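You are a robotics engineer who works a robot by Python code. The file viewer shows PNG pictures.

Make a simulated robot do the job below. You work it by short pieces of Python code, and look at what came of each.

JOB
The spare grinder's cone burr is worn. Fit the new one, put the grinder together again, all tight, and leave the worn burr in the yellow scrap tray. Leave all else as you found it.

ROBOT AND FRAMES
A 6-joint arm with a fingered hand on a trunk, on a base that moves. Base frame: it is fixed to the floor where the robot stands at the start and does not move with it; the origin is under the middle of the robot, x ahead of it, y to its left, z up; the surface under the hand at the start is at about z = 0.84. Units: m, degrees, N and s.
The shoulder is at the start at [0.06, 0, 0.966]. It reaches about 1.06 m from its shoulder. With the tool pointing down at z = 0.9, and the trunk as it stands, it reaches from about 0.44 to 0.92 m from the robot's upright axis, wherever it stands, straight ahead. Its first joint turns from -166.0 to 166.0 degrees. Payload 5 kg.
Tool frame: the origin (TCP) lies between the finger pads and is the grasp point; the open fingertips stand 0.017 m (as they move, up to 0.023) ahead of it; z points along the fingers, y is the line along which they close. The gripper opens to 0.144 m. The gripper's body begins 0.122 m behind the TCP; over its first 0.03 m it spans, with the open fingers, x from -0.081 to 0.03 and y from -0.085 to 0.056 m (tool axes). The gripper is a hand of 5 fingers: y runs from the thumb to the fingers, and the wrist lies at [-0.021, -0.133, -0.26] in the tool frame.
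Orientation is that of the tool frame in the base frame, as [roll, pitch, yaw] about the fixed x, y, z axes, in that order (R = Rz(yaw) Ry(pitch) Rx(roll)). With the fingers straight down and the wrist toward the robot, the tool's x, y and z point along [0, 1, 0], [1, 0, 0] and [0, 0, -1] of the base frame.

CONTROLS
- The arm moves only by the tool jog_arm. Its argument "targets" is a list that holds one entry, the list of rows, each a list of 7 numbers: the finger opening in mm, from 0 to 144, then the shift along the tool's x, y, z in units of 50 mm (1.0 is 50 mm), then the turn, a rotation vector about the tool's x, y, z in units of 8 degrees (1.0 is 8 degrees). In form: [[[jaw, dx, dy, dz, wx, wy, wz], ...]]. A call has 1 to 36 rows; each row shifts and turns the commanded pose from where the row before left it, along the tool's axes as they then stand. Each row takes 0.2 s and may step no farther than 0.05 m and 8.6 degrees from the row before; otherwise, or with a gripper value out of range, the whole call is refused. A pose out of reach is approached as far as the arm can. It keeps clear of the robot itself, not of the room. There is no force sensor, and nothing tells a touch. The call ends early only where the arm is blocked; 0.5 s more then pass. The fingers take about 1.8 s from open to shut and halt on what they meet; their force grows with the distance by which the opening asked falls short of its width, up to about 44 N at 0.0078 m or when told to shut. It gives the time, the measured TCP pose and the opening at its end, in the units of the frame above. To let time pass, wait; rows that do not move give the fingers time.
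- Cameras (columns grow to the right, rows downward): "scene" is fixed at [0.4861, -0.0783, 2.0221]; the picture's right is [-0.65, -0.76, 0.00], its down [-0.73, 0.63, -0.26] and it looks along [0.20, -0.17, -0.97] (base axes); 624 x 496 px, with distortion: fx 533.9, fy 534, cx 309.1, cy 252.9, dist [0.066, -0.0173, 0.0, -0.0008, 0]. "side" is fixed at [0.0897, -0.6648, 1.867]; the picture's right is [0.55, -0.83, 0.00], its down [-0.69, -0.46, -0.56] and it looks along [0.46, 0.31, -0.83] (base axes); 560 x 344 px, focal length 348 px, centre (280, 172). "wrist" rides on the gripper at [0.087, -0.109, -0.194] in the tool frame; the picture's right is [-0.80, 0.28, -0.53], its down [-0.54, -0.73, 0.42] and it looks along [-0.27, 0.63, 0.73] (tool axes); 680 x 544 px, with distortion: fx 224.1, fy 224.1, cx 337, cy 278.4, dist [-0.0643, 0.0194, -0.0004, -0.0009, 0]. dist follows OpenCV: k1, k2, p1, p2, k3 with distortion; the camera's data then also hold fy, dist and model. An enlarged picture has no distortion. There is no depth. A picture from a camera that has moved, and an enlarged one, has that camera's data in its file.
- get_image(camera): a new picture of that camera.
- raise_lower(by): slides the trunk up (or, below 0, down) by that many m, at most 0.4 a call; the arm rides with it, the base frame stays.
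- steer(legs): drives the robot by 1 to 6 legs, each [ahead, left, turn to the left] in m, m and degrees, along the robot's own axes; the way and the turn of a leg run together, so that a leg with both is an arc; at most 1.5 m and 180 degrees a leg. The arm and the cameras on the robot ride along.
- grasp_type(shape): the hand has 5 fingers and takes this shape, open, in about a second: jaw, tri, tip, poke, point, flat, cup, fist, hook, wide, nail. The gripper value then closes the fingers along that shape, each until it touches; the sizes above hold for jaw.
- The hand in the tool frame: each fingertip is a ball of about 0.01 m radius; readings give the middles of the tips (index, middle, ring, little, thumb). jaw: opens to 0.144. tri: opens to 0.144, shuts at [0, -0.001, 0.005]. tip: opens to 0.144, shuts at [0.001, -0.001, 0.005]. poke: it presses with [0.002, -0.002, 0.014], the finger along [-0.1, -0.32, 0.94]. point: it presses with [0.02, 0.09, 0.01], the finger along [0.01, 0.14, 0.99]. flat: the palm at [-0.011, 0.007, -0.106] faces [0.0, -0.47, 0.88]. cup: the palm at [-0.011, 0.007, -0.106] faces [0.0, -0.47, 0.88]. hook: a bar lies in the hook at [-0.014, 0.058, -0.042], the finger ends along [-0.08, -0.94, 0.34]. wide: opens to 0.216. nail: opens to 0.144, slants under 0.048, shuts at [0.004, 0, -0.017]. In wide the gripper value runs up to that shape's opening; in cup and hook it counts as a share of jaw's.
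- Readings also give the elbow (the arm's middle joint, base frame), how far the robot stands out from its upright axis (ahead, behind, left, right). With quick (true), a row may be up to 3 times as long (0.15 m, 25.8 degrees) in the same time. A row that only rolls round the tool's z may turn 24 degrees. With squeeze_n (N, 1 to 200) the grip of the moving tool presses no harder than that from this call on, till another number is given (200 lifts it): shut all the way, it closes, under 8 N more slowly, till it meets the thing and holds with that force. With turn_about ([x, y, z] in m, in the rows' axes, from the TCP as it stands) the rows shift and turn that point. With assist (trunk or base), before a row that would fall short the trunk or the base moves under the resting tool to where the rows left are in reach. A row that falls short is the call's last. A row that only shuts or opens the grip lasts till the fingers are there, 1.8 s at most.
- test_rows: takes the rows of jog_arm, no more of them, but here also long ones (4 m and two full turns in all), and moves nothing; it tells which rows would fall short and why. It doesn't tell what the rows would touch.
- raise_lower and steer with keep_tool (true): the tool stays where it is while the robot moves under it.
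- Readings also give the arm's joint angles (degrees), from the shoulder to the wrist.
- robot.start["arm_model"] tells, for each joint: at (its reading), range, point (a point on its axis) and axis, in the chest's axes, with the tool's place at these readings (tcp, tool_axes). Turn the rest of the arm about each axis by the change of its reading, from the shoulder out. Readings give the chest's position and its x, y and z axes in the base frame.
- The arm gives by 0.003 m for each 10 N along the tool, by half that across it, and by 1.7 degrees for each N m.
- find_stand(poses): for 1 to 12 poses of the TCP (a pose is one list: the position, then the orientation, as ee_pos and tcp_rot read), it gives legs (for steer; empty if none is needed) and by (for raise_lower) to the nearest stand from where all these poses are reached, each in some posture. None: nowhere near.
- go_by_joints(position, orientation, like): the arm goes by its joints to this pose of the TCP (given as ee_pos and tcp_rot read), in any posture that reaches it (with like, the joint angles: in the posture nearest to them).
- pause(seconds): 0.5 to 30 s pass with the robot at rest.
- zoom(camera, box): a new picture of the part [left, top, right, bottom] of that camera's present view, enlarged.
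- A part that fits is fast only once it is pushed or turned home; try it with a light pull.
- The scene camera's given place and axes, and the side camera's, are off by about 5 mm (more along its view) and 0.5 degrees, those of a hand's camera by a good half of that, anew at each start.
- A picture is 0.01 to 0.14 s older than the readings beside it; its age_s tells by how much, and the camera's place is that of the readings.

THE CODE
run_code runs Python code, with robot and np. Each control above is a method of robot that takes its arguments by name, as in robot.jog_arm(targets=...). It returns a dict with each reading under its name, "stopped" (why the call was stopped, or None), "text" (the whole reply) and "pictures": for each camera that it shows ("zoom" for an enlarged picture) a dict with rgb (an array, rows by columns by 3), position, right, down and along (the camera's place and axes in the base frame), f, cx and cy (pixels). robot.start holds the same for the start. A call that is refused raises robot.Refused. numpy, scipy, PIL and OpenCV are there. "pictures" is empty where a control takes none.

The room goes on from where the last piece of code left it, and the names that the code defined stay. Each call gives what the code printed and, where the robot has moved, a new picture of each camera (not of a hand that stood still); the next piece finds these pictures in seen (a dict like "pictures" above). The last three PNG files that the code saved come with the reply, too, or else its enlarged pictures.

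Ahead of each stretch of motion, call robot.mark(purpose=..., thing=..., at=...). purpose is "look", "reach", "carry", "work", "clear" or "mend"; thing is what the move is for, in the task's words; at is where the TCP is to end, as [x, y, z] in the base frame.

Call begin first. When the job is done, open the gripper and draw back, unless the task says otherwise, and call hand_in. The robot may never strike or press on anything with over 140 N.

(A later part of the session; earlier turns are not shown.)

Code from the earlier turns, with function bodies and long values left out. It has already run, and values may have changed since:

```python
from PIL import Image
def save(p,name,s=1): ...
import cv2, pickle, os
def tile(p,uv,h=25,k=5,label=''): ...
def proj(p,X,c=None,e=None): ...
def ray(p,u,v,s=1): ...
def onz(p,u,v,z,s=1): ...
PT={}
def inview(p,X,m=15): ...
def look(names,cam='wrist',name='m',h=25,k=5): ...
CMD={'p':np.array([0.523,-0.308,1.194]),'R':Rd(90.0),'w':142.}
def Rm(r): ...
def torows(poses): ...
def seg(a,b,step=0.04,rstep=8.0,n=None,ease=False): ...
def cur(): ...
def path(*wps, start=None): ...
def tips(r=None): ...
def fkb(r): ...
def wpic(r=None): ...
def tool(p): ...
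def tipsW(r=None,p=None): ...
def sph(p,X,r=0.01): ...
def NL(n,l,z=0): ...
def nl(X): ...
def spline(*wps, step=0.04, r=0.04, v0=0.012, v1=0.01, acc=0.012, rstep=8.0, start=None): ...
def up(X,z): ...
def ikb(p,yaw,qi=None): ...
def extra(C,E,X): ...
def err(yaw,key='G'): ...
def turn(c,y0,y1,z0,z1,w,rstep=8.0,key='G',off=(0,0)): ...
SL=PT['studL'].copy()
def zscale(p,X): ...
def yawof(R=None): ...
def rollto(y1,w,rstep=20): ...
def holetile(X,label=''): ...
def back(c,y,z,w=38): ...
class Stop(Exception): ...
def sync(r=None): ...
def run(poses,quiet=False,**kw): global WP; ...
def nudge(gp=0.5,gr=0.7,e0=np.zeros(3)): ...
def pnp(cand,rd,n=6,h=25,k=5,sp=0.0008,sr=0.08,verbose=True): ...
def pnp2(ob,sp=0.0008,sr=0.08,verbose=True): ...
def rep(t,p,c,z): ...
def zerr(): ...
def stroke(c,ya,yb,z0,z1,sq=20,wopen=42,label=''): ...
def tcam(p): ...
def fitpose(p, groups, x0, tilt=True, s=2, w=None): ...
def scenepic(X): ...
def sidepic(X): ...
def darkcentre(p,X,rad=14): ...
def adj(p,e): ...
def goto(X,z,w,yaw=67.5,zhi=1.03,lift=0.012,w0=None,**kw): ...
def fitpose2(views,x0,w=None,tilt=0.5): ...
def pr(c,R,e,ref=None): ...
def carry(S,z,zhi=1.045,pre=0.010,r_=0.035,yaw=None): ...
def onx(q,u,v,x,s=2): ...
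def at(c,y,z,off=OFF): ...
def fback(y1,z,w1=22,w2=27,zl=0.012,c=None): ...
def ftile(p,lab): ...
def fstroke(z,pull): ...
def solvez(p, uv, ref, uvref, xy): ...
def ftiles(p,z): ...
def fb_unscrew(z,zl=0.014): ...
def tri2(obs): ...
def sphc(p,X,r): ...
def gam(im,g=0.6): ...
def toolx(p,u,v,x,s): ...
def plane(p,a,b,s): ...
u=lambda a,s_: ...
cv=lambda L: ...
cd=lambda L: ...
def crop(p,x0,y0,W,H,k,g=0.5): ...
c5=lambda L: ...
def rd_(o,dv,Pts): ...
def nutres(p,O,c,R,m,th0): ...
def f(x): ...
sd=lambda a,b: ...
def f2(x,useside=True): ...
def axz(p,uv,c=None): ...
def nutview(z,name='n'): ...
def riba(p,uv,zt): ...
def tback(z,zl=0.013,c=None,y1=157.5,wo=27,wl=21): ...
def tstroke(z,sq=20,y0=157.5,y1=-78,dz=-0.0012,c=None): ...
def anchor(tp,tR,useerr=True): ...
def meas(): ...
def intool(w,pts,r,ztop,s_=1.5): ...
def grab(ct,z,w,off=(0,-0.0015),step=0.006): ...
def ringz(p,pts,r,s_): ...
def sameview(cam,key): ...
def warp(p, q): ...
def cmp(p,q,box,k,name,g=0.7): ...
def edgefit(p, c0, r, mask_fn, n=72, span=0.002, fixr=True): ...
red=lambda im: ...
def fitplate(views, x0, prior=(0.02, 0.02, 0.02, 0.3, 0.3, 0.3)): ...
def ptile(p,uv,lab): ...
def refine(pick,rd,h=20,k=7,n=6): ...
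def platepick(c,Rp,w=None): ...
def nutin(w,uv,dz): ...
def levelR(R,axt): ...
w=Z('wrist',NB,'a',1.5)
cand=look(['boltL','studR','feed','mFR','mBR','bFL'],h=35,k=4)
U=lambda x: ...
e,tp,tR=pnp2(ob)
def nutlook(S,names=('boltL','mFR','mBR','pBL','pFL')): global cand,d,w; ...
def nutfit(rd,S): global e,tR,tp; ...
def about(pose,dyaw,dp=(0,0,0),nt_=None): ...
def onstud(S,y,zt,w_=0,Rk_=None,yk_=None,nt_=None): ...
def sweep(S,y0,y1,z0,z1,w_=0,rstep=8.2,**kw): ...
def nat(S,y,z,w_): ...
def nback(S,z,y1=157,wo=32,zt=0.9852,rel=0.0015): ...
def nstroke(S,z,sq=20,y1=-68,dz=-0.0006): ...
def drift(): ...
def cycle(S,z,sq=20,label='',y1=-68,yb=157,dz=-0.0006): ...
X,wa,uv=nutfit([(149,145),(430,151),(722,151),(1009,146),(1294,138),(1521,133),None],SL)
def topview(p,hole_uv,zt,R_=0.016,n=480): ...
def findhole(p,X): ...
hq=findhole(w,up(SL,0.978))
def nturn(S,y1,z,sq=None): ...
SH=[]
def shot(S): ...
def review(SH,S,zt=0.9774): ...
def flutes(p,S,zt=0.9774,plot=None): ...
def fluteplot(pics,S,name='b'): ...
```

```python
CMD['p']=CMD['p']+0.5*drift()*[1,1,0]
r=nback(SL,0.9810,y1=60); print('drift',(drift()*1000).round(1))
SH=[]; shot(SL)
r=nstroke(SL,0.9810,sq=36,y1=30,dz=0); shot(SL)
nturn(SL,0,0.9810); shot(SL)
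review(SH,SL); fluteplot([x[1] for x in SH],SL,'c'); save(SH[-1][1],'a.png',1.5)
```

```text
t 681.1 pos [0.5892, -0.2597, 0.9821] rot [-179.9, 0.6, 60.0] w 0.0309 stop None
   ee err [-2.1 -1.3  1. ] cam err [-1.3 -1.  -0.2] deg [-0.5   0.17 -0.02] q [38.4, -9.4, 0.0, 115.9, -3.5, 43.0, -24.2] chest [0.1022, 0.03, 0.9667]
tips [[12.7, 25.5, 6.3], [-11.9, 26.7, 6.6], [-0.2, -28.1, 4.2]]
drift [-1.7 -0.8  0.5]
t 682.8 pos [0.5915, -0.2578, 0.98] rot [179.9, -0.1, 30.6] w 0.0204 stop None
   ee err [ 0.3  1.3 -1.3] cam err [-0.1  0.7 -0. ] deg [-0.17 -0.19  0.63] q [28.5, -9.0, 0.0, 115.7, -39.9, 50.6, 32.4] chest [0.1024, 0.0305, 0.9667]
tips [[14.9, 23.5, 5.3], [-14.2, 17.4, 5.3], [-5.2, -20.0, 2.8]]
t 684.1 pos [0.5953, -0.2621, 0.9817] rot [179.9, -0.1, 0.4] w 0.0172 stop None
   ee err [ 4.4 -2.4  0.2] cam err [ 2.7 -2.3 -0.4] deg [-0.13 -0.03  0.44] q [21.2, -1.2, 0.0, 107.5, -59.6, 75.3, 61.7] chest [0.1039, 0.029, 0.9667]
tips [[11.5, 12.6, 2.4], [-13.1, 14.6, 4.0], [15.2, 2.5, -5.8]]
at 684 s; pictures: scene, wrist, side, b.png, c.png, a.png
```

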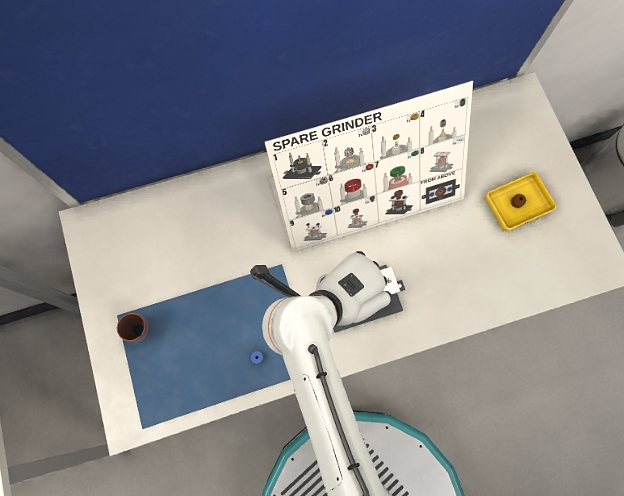

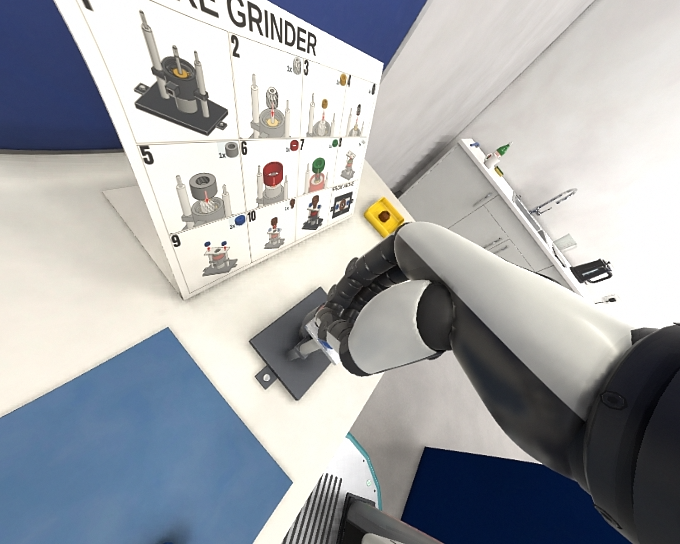

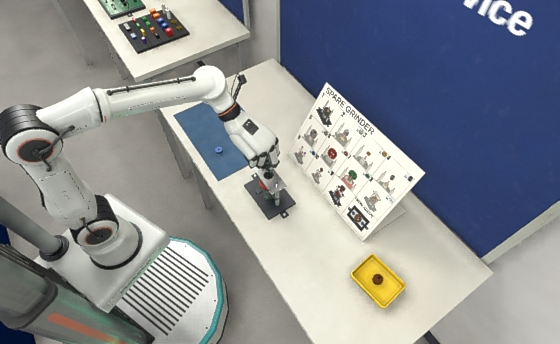

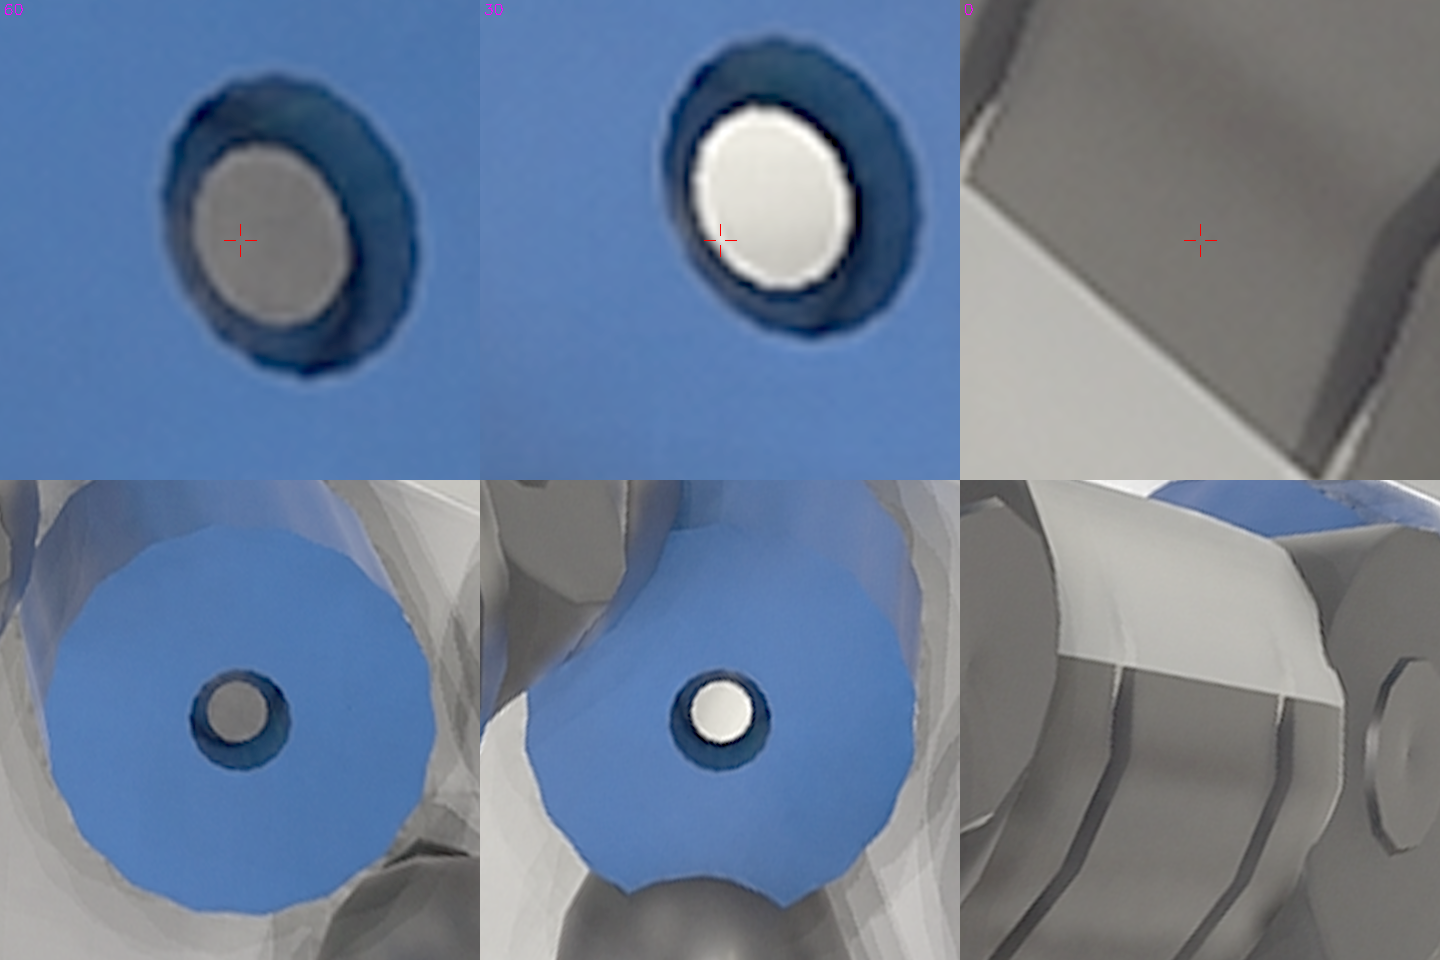

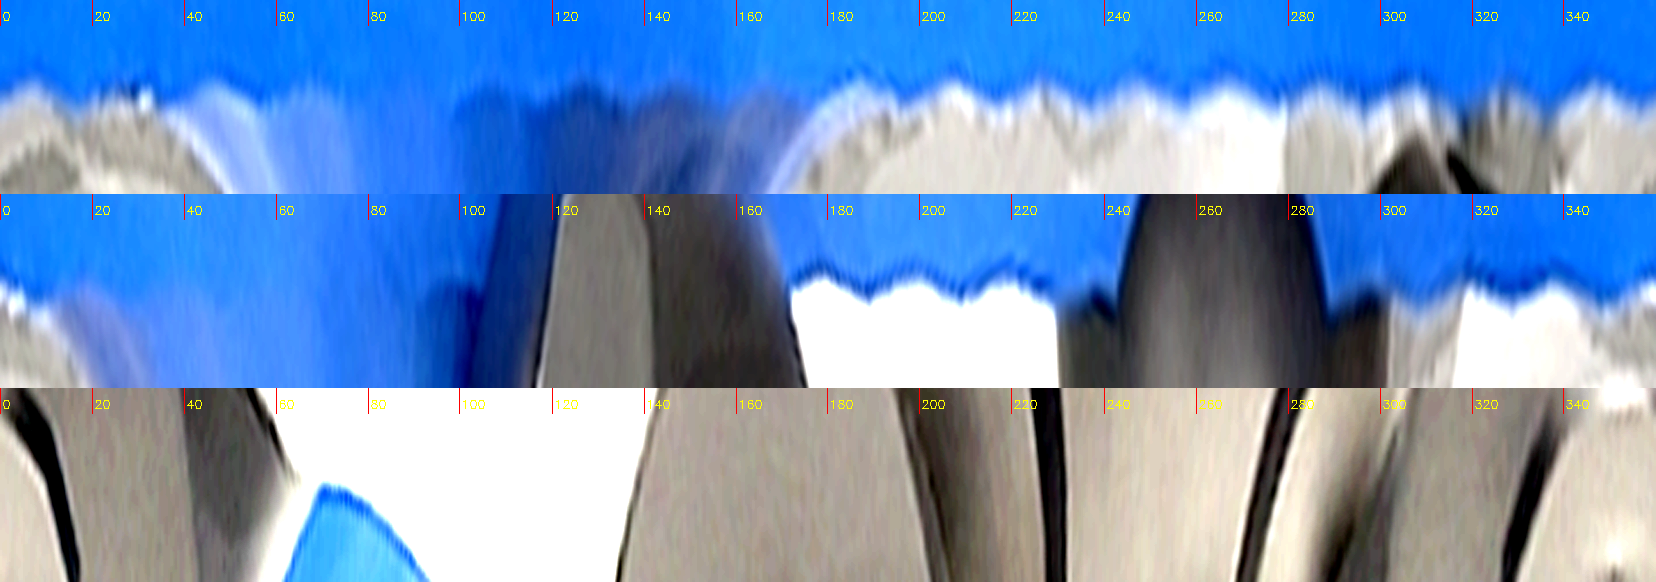

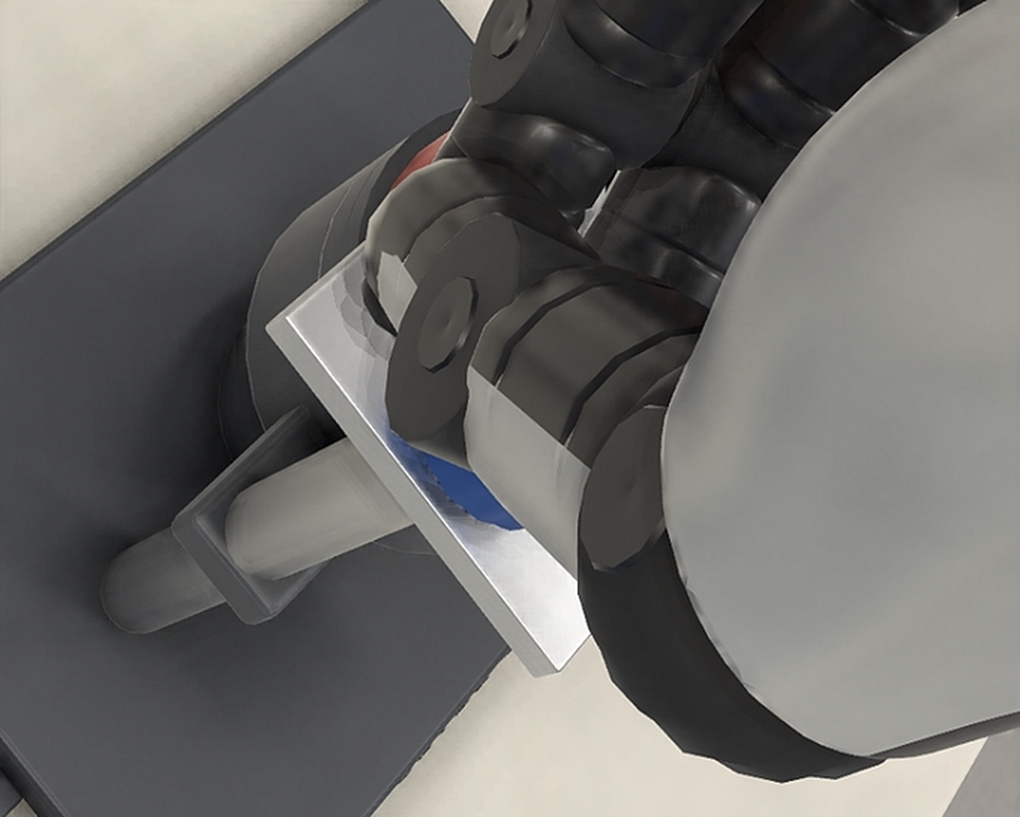

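```python
robot.mark(purpose="mend",thing="blue nut",at=[0.5904,-0.2586,0.9823])
p0,R0,_=cur()
ps=[(p0+[0,0,0.002],R0,20),(p0+[0,0,0.006],R0,28),(p0+[0,0,0.010],R0,32),(p0+[0,0,0.010],R0,32)]
r=run(ps); print('drift',(drift()*1000).round(1))
nutlook(SL,('boltL','mFR','mBR','pBL','pFL','bFL')); save(w,'a.png',1.5)
```

```text
t 686.0 pos [0.5899, -0.2617, 0.9912] rot [-179.9, 0.5, 0.1] w 0.0331 stop None
   ee err [-1.  -2.  -0.3] cam err [-0.5 -1.  -0.6] deg [-0.    0.58  0.03] q [21.2, -1.3, 0.0, 106.3, -60.0, 77.8, 59.9] chest [0.103, 0.0306, 0.9663]
tips [[12.9, 25.9, 5.5], [-12.4, 26.1, 4.8], [0.0, -27.5, 4.2]]
drift [-0.6 -1.8  0.1]
at 686 s; pictures: scene, wrist, side, m.png, a.png
```

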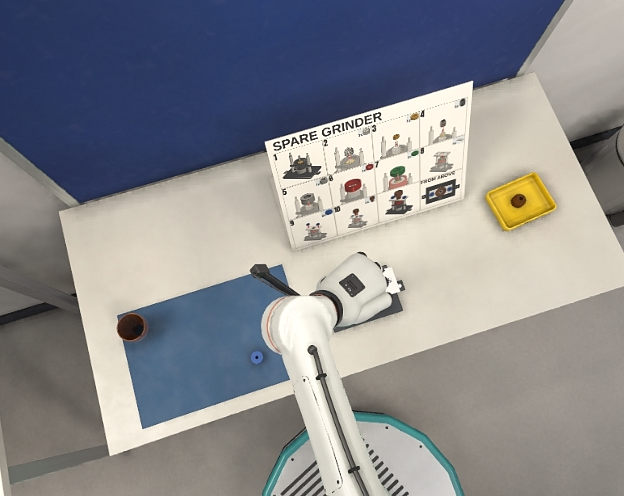

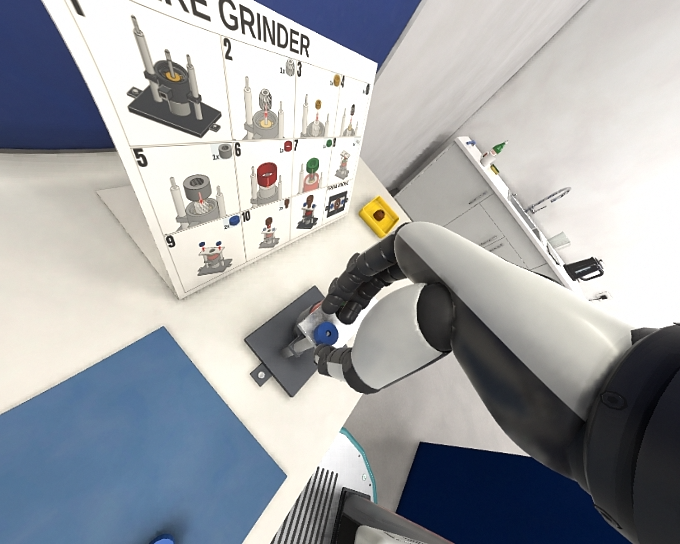

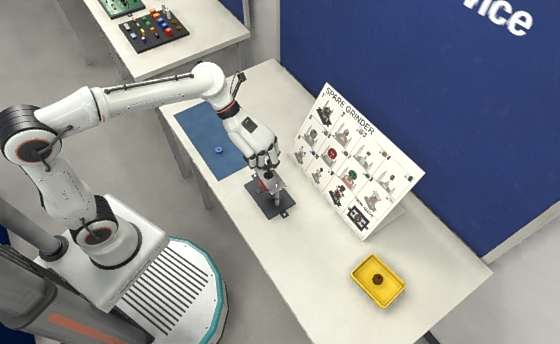

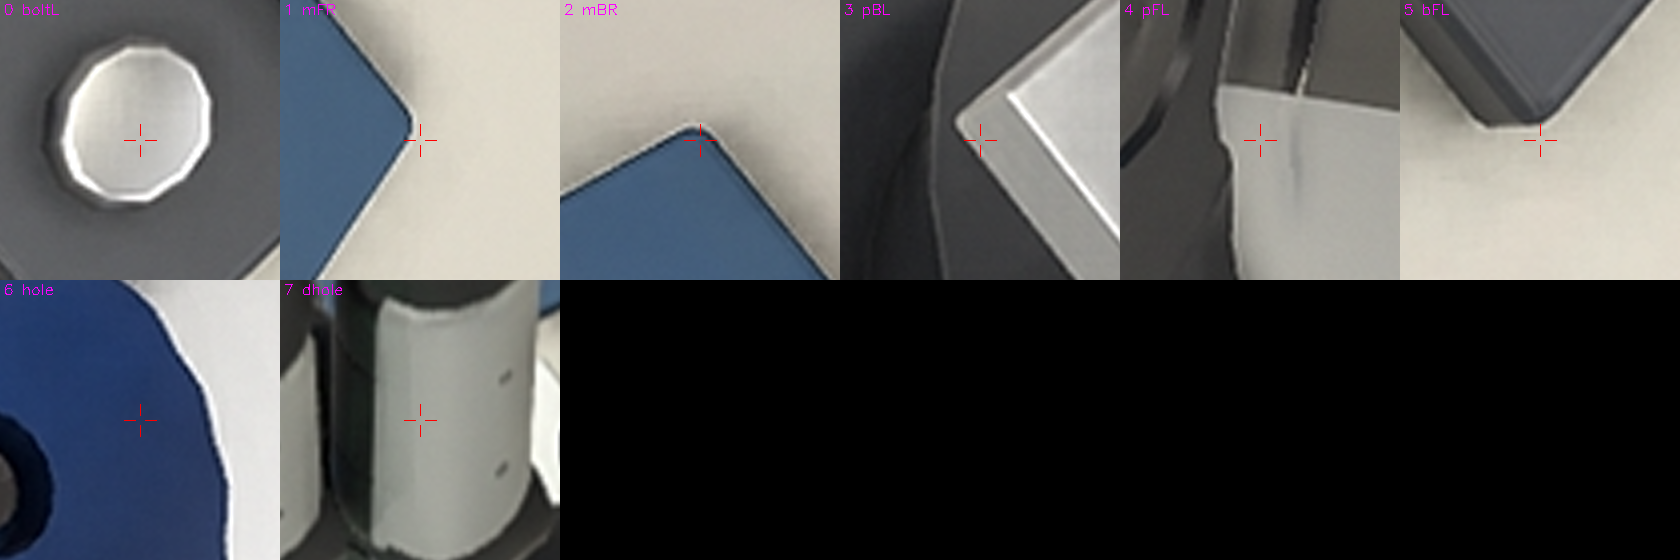

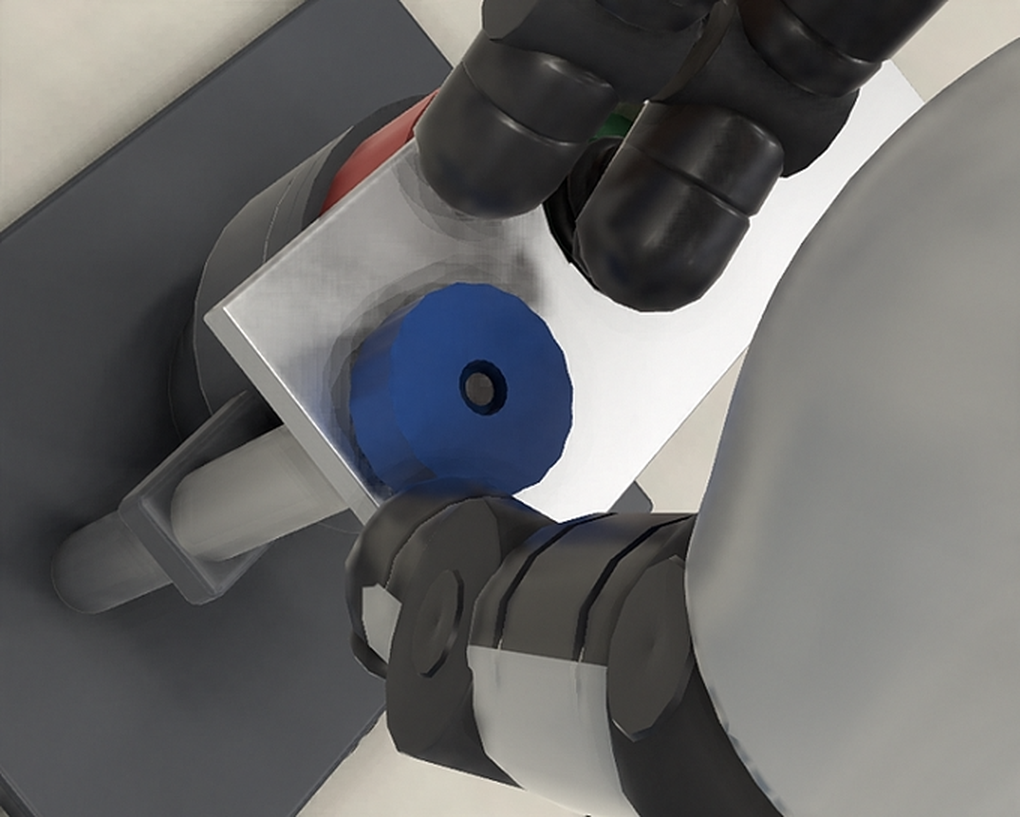

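```python
ob=[]
for i,rd in {0:(137,125),1:(416,126),2:(696,124)}.items():
    c_=cand[i]; ob.append((c_[0],c_[2],c_[3]+(np.array(rd)-[i*280+140,140])/4))
ob.append(('studL',w,U((479.5,389))))
e,tp,tR=pnp2(ob); wa=adj(w,e)
print(axz(wa,U((483.5,387.5)),SL))
t_=tile(w,U((481,388)),30,8,'now').astype(float); Image.fromarray((255*(t_/255)**0.6).astype('uint8')).save('a.png')
fluteplot([SH[0][1],SH[1][1],wa],SL,'c')
print('plate BL',onz(wa,222,306,0.9623,1.5)-PT['pBL'])
```

```text
pnp res 0.38 e [-0.49  0.55 -0.49] [0.   0.03 0.  ] tool [ 0.5898 -0.2602  0.9904] err [-1.11 -0.47 -1.05] [-0.    0.61  0.03]
(np.float64(0.9775200351621001), np.float64(0.011304453706283309))
plate BL [-0.0006 -0.0019  0.0001]
at 686 s; pictures: a.png, c.png
```

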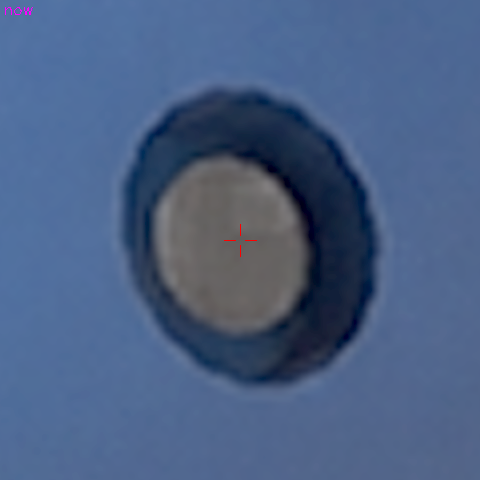

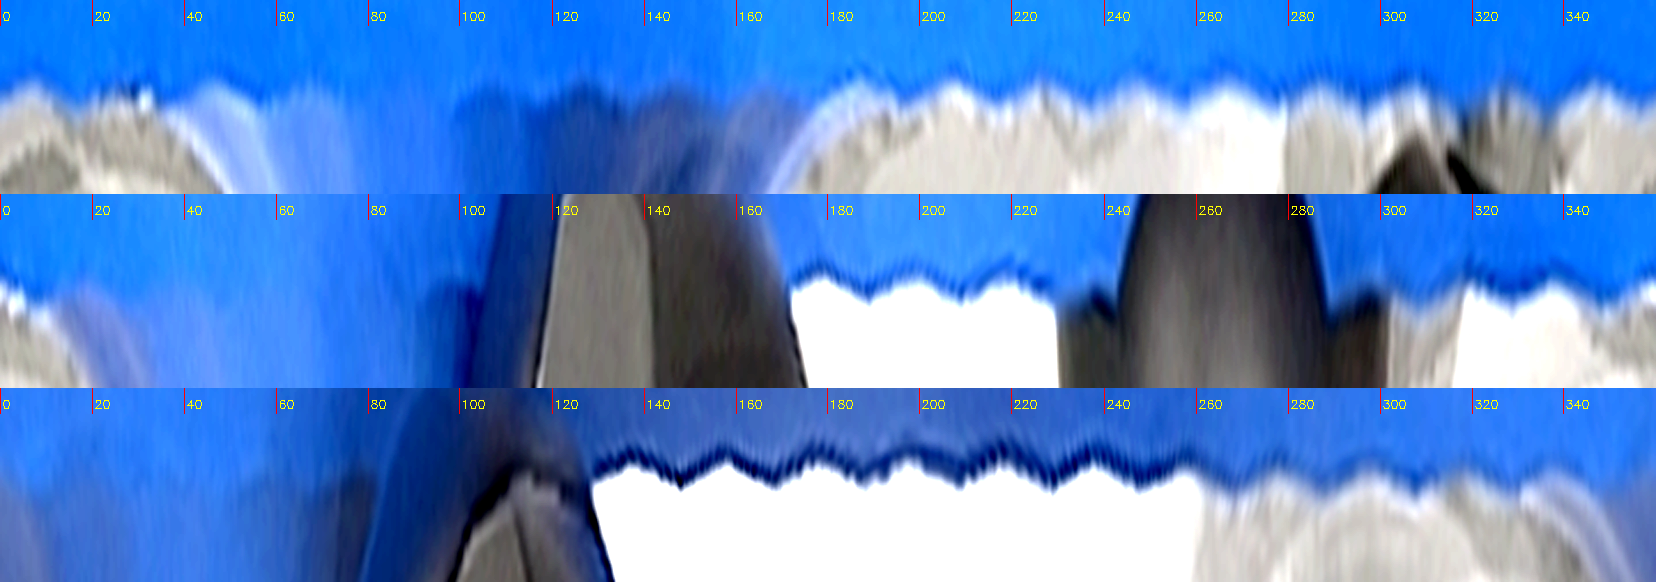

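```python
anchor(tp,tR)
robot.mark(purpose="work",thing="blue nut",at=[0.5904,-0.2586,0.9823])
ps=[nat(SL,3,0.987,32),nat(SL,6,0.9835,32),nat(SL,6,0.9820,32)]
r=run(ps,quiet=True); dv=drift(); print('drift',(dv*1000).round(1))
SH=[]; shot(SL); save(SH[0][1],'a.png',1.5)
nutlook(SL,('boltL','mFR','mBR','studL'))
```

```text
t 686.9 pos [0.5913, -0.2609, 0.9826] rot [179.8, 0.2, 6.0] w 0.0331 stop None
   ee err [ 0.3 -1.3  0.1] cam err [-0.4 -0.8 -0.6] deg [-0.13  0.14 -0.07] q [22.1, -3.1, 0.0, 109.4, -57.4, 70.9, 57.7] chest [0.103, 0.0306, 0.9663]
drift [ 0.1 -1.2  0.2]
at 687 s; pictures: scene, wrist, side, a.png, m.png
```

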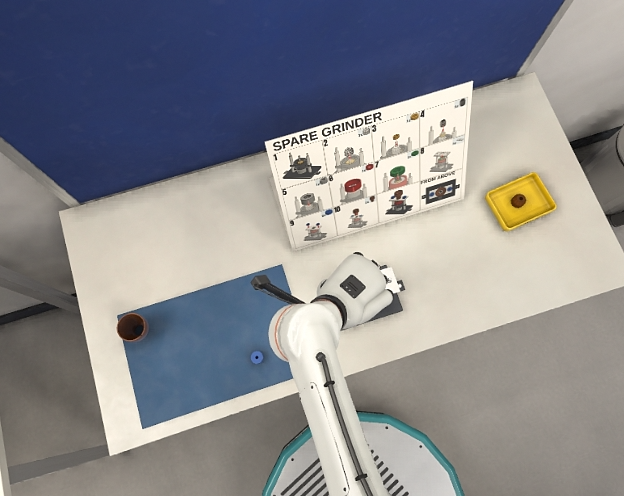

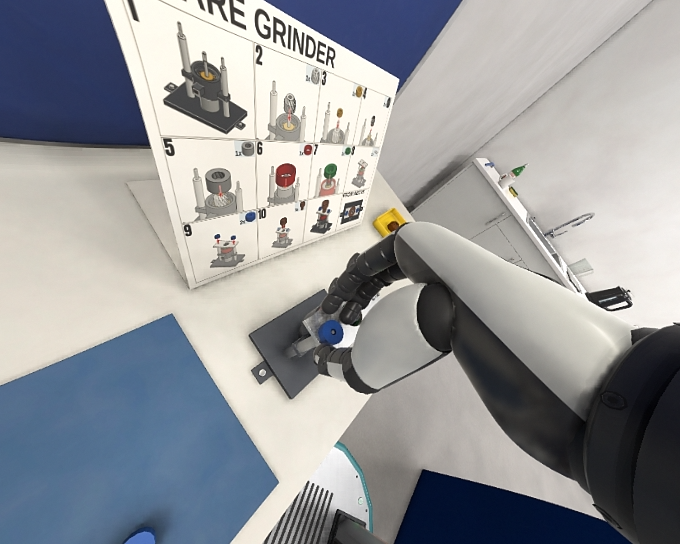

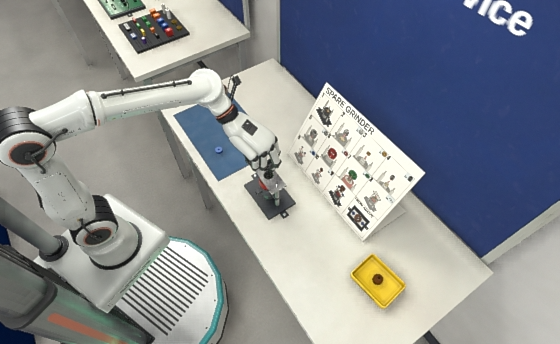

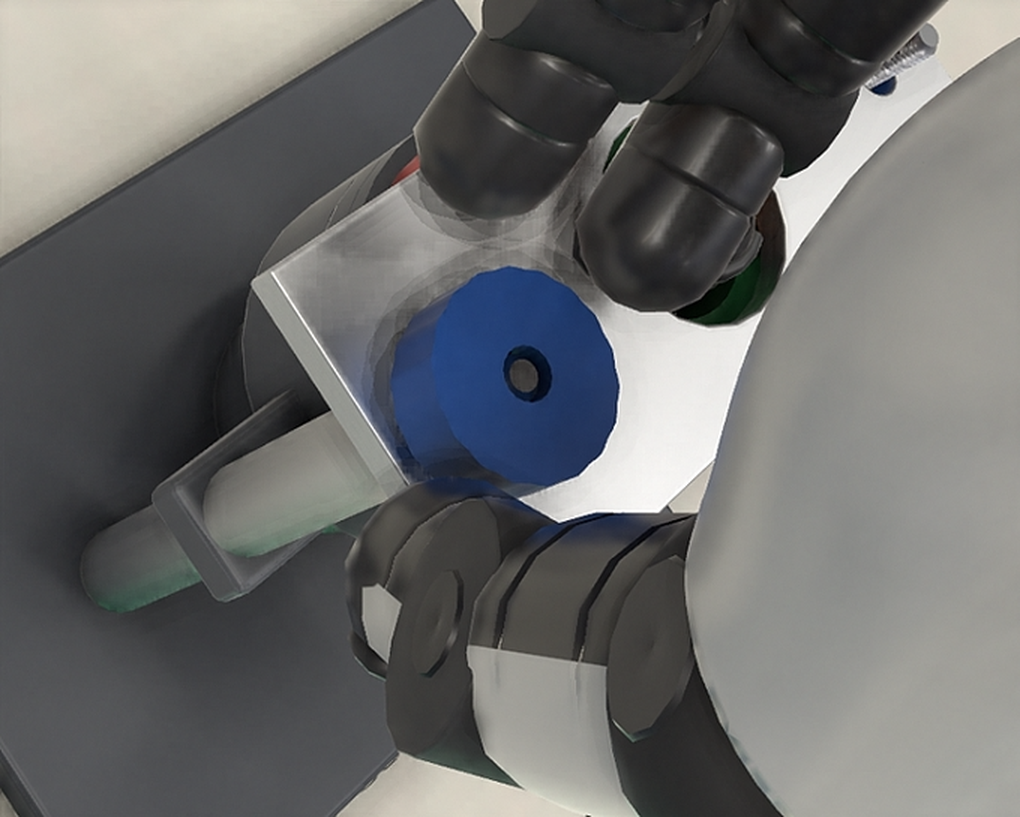

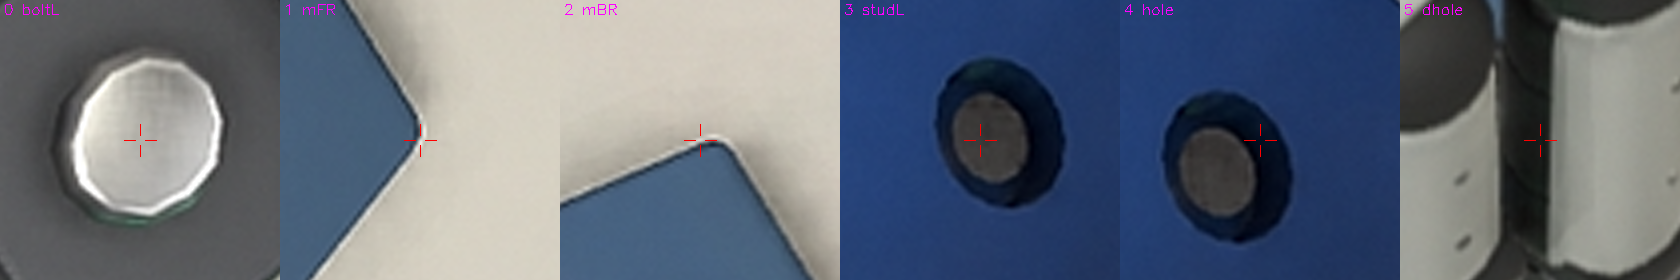

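```python
X,wa,uv=nutfit([(148,136),(425,131),(718,135),(990,137),(1228,166),None],SL)
print('nut in tool',tR.T@(up(SL,0.9774)-tp)*1000)
p0,R0,_=cur()
r=run([(p0,R0,0)],squeeze_n=32); shot(SL)
b=cur(); ntn=tR.T@(up(SL,0.9774)-tp)
if abs(r['grip_width']-0.0145)<0.004:
    for k in range(1,4):
        r=run([about(b,-8*k,nt_=ntn)]); shot(SL)
fluteplot([x[1] for x in SH],SL,'c'); save(SH[-1][1],'a.png',1.5)
```

```text
pnp res 0.46 e [0.27 0.52 0.18] [0.01 0.   0.08] tool [ 0.591  -0.2599  0.982 ] err [ 0.02 -0.3  -0.45] [-0.12  0.14  0.  ]
nut in tool [-0.4291 -1.3579  4.6076]
t 688.4 pos [0.5912, -0.2594, 0.9823] rot [179.8, 0.1, 6.0] w 0.016 stop None
   ee err [ 0.2  0.2 -0.2] cam err [ 0.8 -0.5 -1.7] deg [-0.19  0.08  0.02] q [22.1, -3.2, 0.0, 109.6, -57.5, 70.7, 58.0] chest [0.103, 0.0306, 0.9662]
tips [[13.3, 14.5, 5.9], [-14.1, 15.9, 4.9], [0.0, -21.7, 3.6]]
t 689.1 pos [0.5917, -0.2595, 0.9824] rot [179.7, -0.4, -2.1] w 0.0152 stop None
   ee err [ 0.9  0.2 -0.1] cam err [ 0.1 -1.1 -0.9] deg [-0.31 -0.25 -0.12] q [20.7, -0.8, 0.0, 107.2, -60.8, 77.4, 63.8] chest [0.1034, 0.0306, 0.9662]
tips [[12.0, 13.0, 5.7], [-14.1, 15.9, 4.9], [-1.6, -21.4, 3.0]]
t 689.8 pos [0.5912, -0.2592, 0.9824] rot [179.9, -0.1, -10.2] w 0.0139 stop None
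   ee err [ 0.6  0.5 -0.1] cam err [ 1.5  0.2 -1.4] deg [-0.22 -0.09 -0.15] q [19.8, 2.0, 0.0, 104.0, -63.4, 84.7, 68.0] chest [0.1033, 0.0306, 0.9663]
tips [[13.3, 13.5, 5.8], [-13.6, 15.8, 5.3], [-4.2, -21.6, 3.0]]
t 690.3 pos [0.5909, -0.2589, 0.9824] rot [179.8, -0.4, -17.9] w 0.0135 stop None
   ee err [ 0.5  0.8 -0.1] cam err [ 0.2  0.4 -0.8] deg [-0.42 -0.27  0.01] q [19.1, 4.6, 0.0, 101.1, -65.5, 91.3, 72.0] chest [0.1034, 0.0306, 0.9662]
tips [[13.3, 13.5, 5.8], [-14.3, 15.3, 5.4], [-4.1, -19.8, 3.4]]
at 690 s; pictures: scene, wrist, side, c.png, a.png
```

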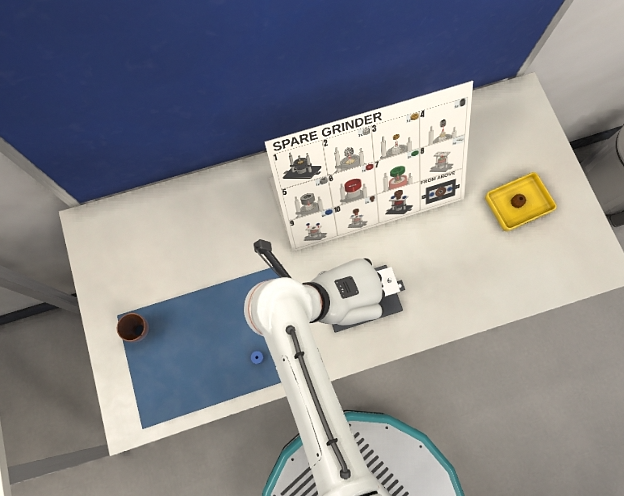

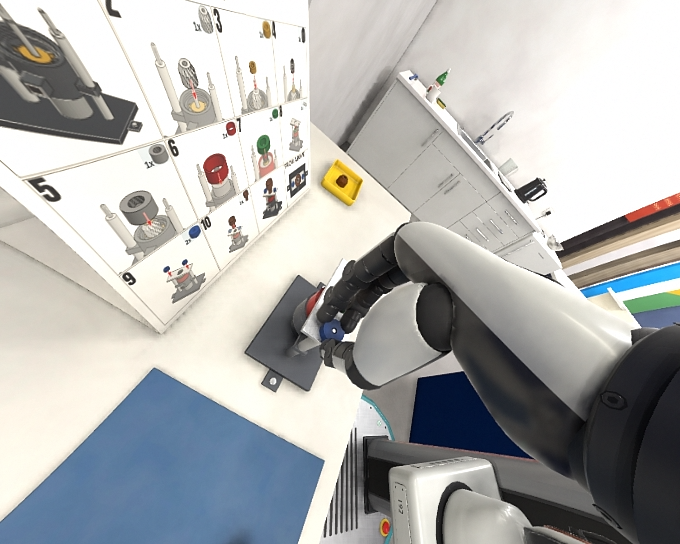

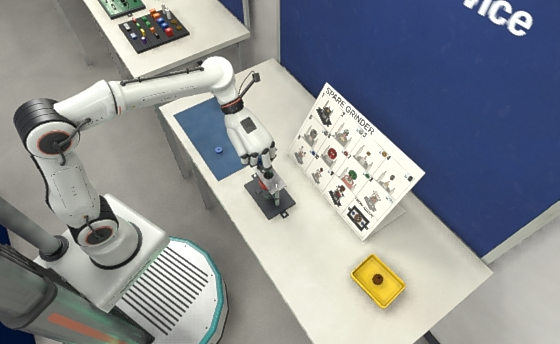

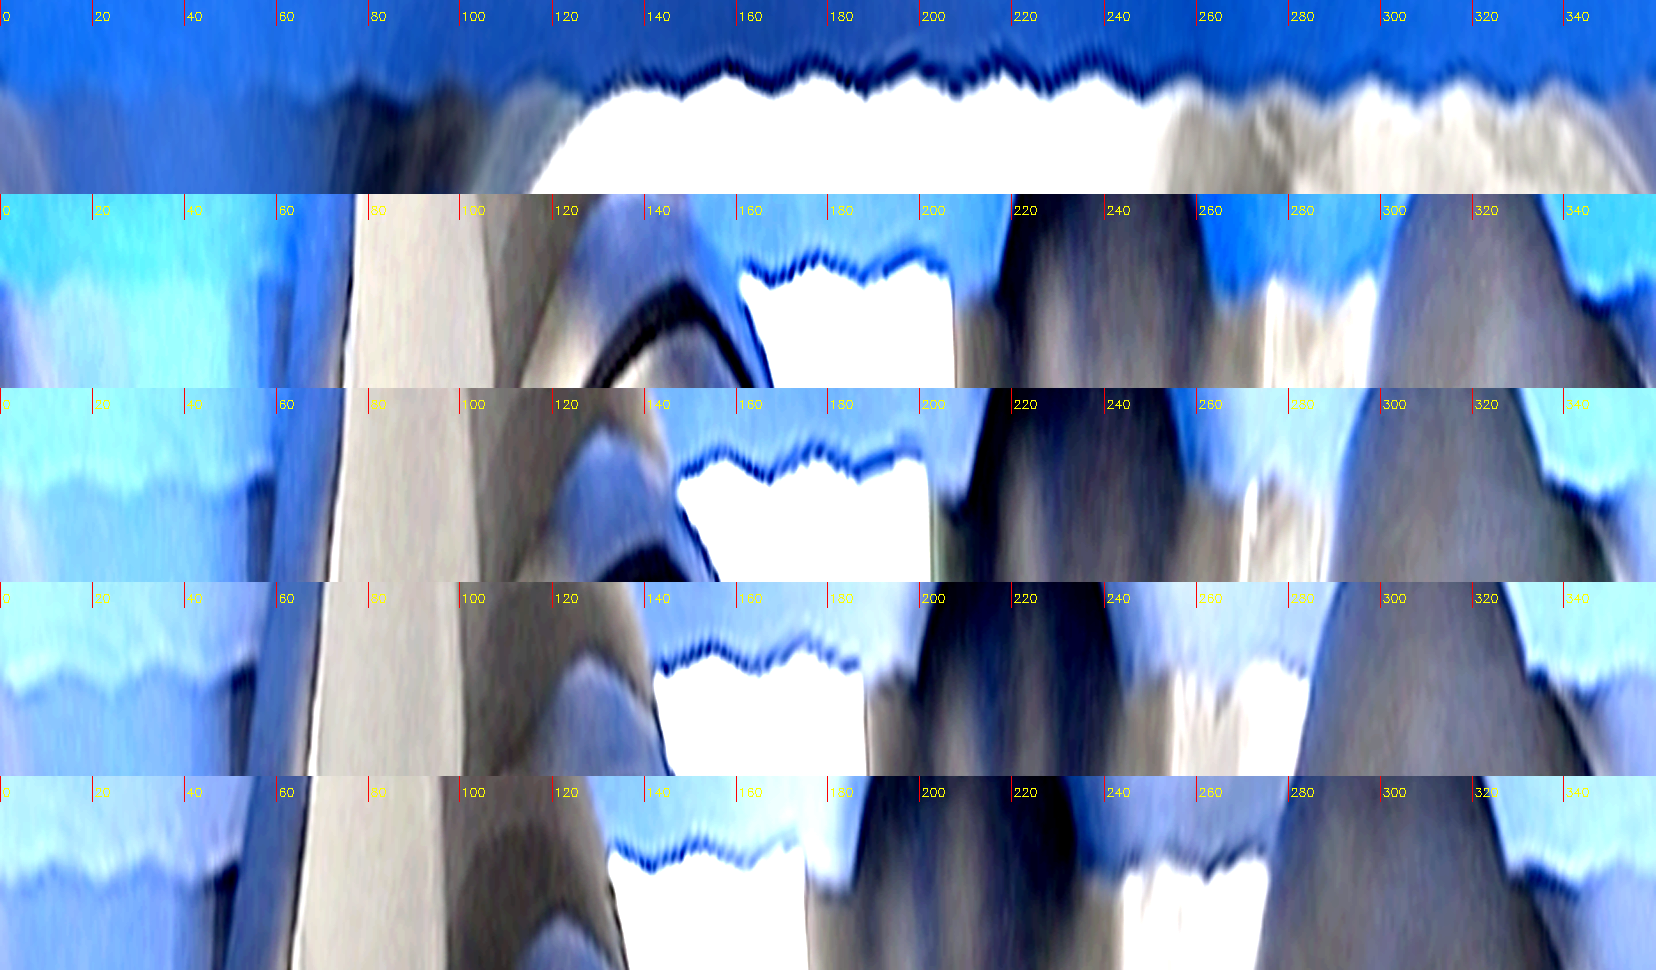

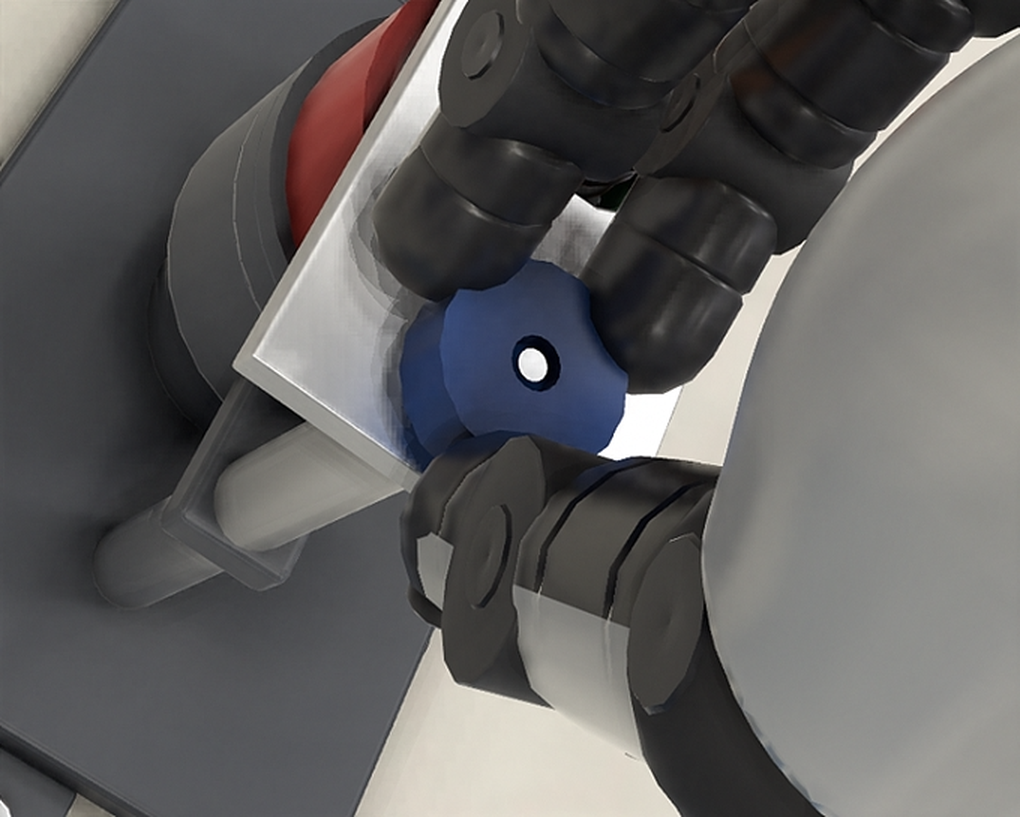

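```python
SH=SH[-1:]
for k in range(4,7):
    r=run([about(b,-8*k,nt_=ntn)],squeeze_n=38); shot(SL)
    if r['grip_width']<0.011: break
fluteplot([x[1] for x in SH],SL,'c'); save(SH[-1][1],'a.png',1.5)
```

```text
t 690.8 pos [0.5906, -0.2593, 0.9818] rot [179.7, -0.4, -25.8] w 0.0125 stop None
   ee err [ 0.4  0.4 -0.7] cam err [ 1.3  0.6 -1.4] deg [-0.45 -0.18  0.12] q [18.8, 7.6, 0.0, 97.6, -67.5, 98.4, 75.1] chest [0.1034, 0.0307, 0.9663]
tips [[14.3, 12.1, 4.3], [-14.0, 14.2, 4.9], [-4.1, -19.8, 3.4]]
t 691.4 pos [0.5909, -0.2596, 0.9818] rot [179.7, -0.2, -33.8] w 0.0123 stop None
   ee err [ 0.9  0.1 -0.7] cam err [ 1.6  0.5 -1.5] deg [-0.42  0.14  0.24] q [18.9, 10.7, 0.0, 93.7, -69.3, 105.5, 77.3] chest [0.1034, 0.0306, 0.9663]
tips [[14.3, 12.1, 4.3], [-15.9, 14.2, 5.4], [-4.1, -19.8, 3.4]]
t 691.9 pos [0.5915, -0.2607, 0.9824] rot [179.8, -0.4, -41.6] w 0.0121 stop None
   ee err [ 1.7 -1.1 -0.1] cam err [ 1.1  1.  -0. ] deg [-0.57 -0.12  0.34] q [19.3, 13.4, 0.0, 90.2, -70.7, 111.9, 79.8] chest [0.1034, 0.0296, 0.966]
tips [[11.6, 14.1, 6.2], [-13.2, 15.9, 5.2], [-4.1, -19.8, 3.4]]
at 692 s; pictures: scene, wrist, side, c.png, a.png
```

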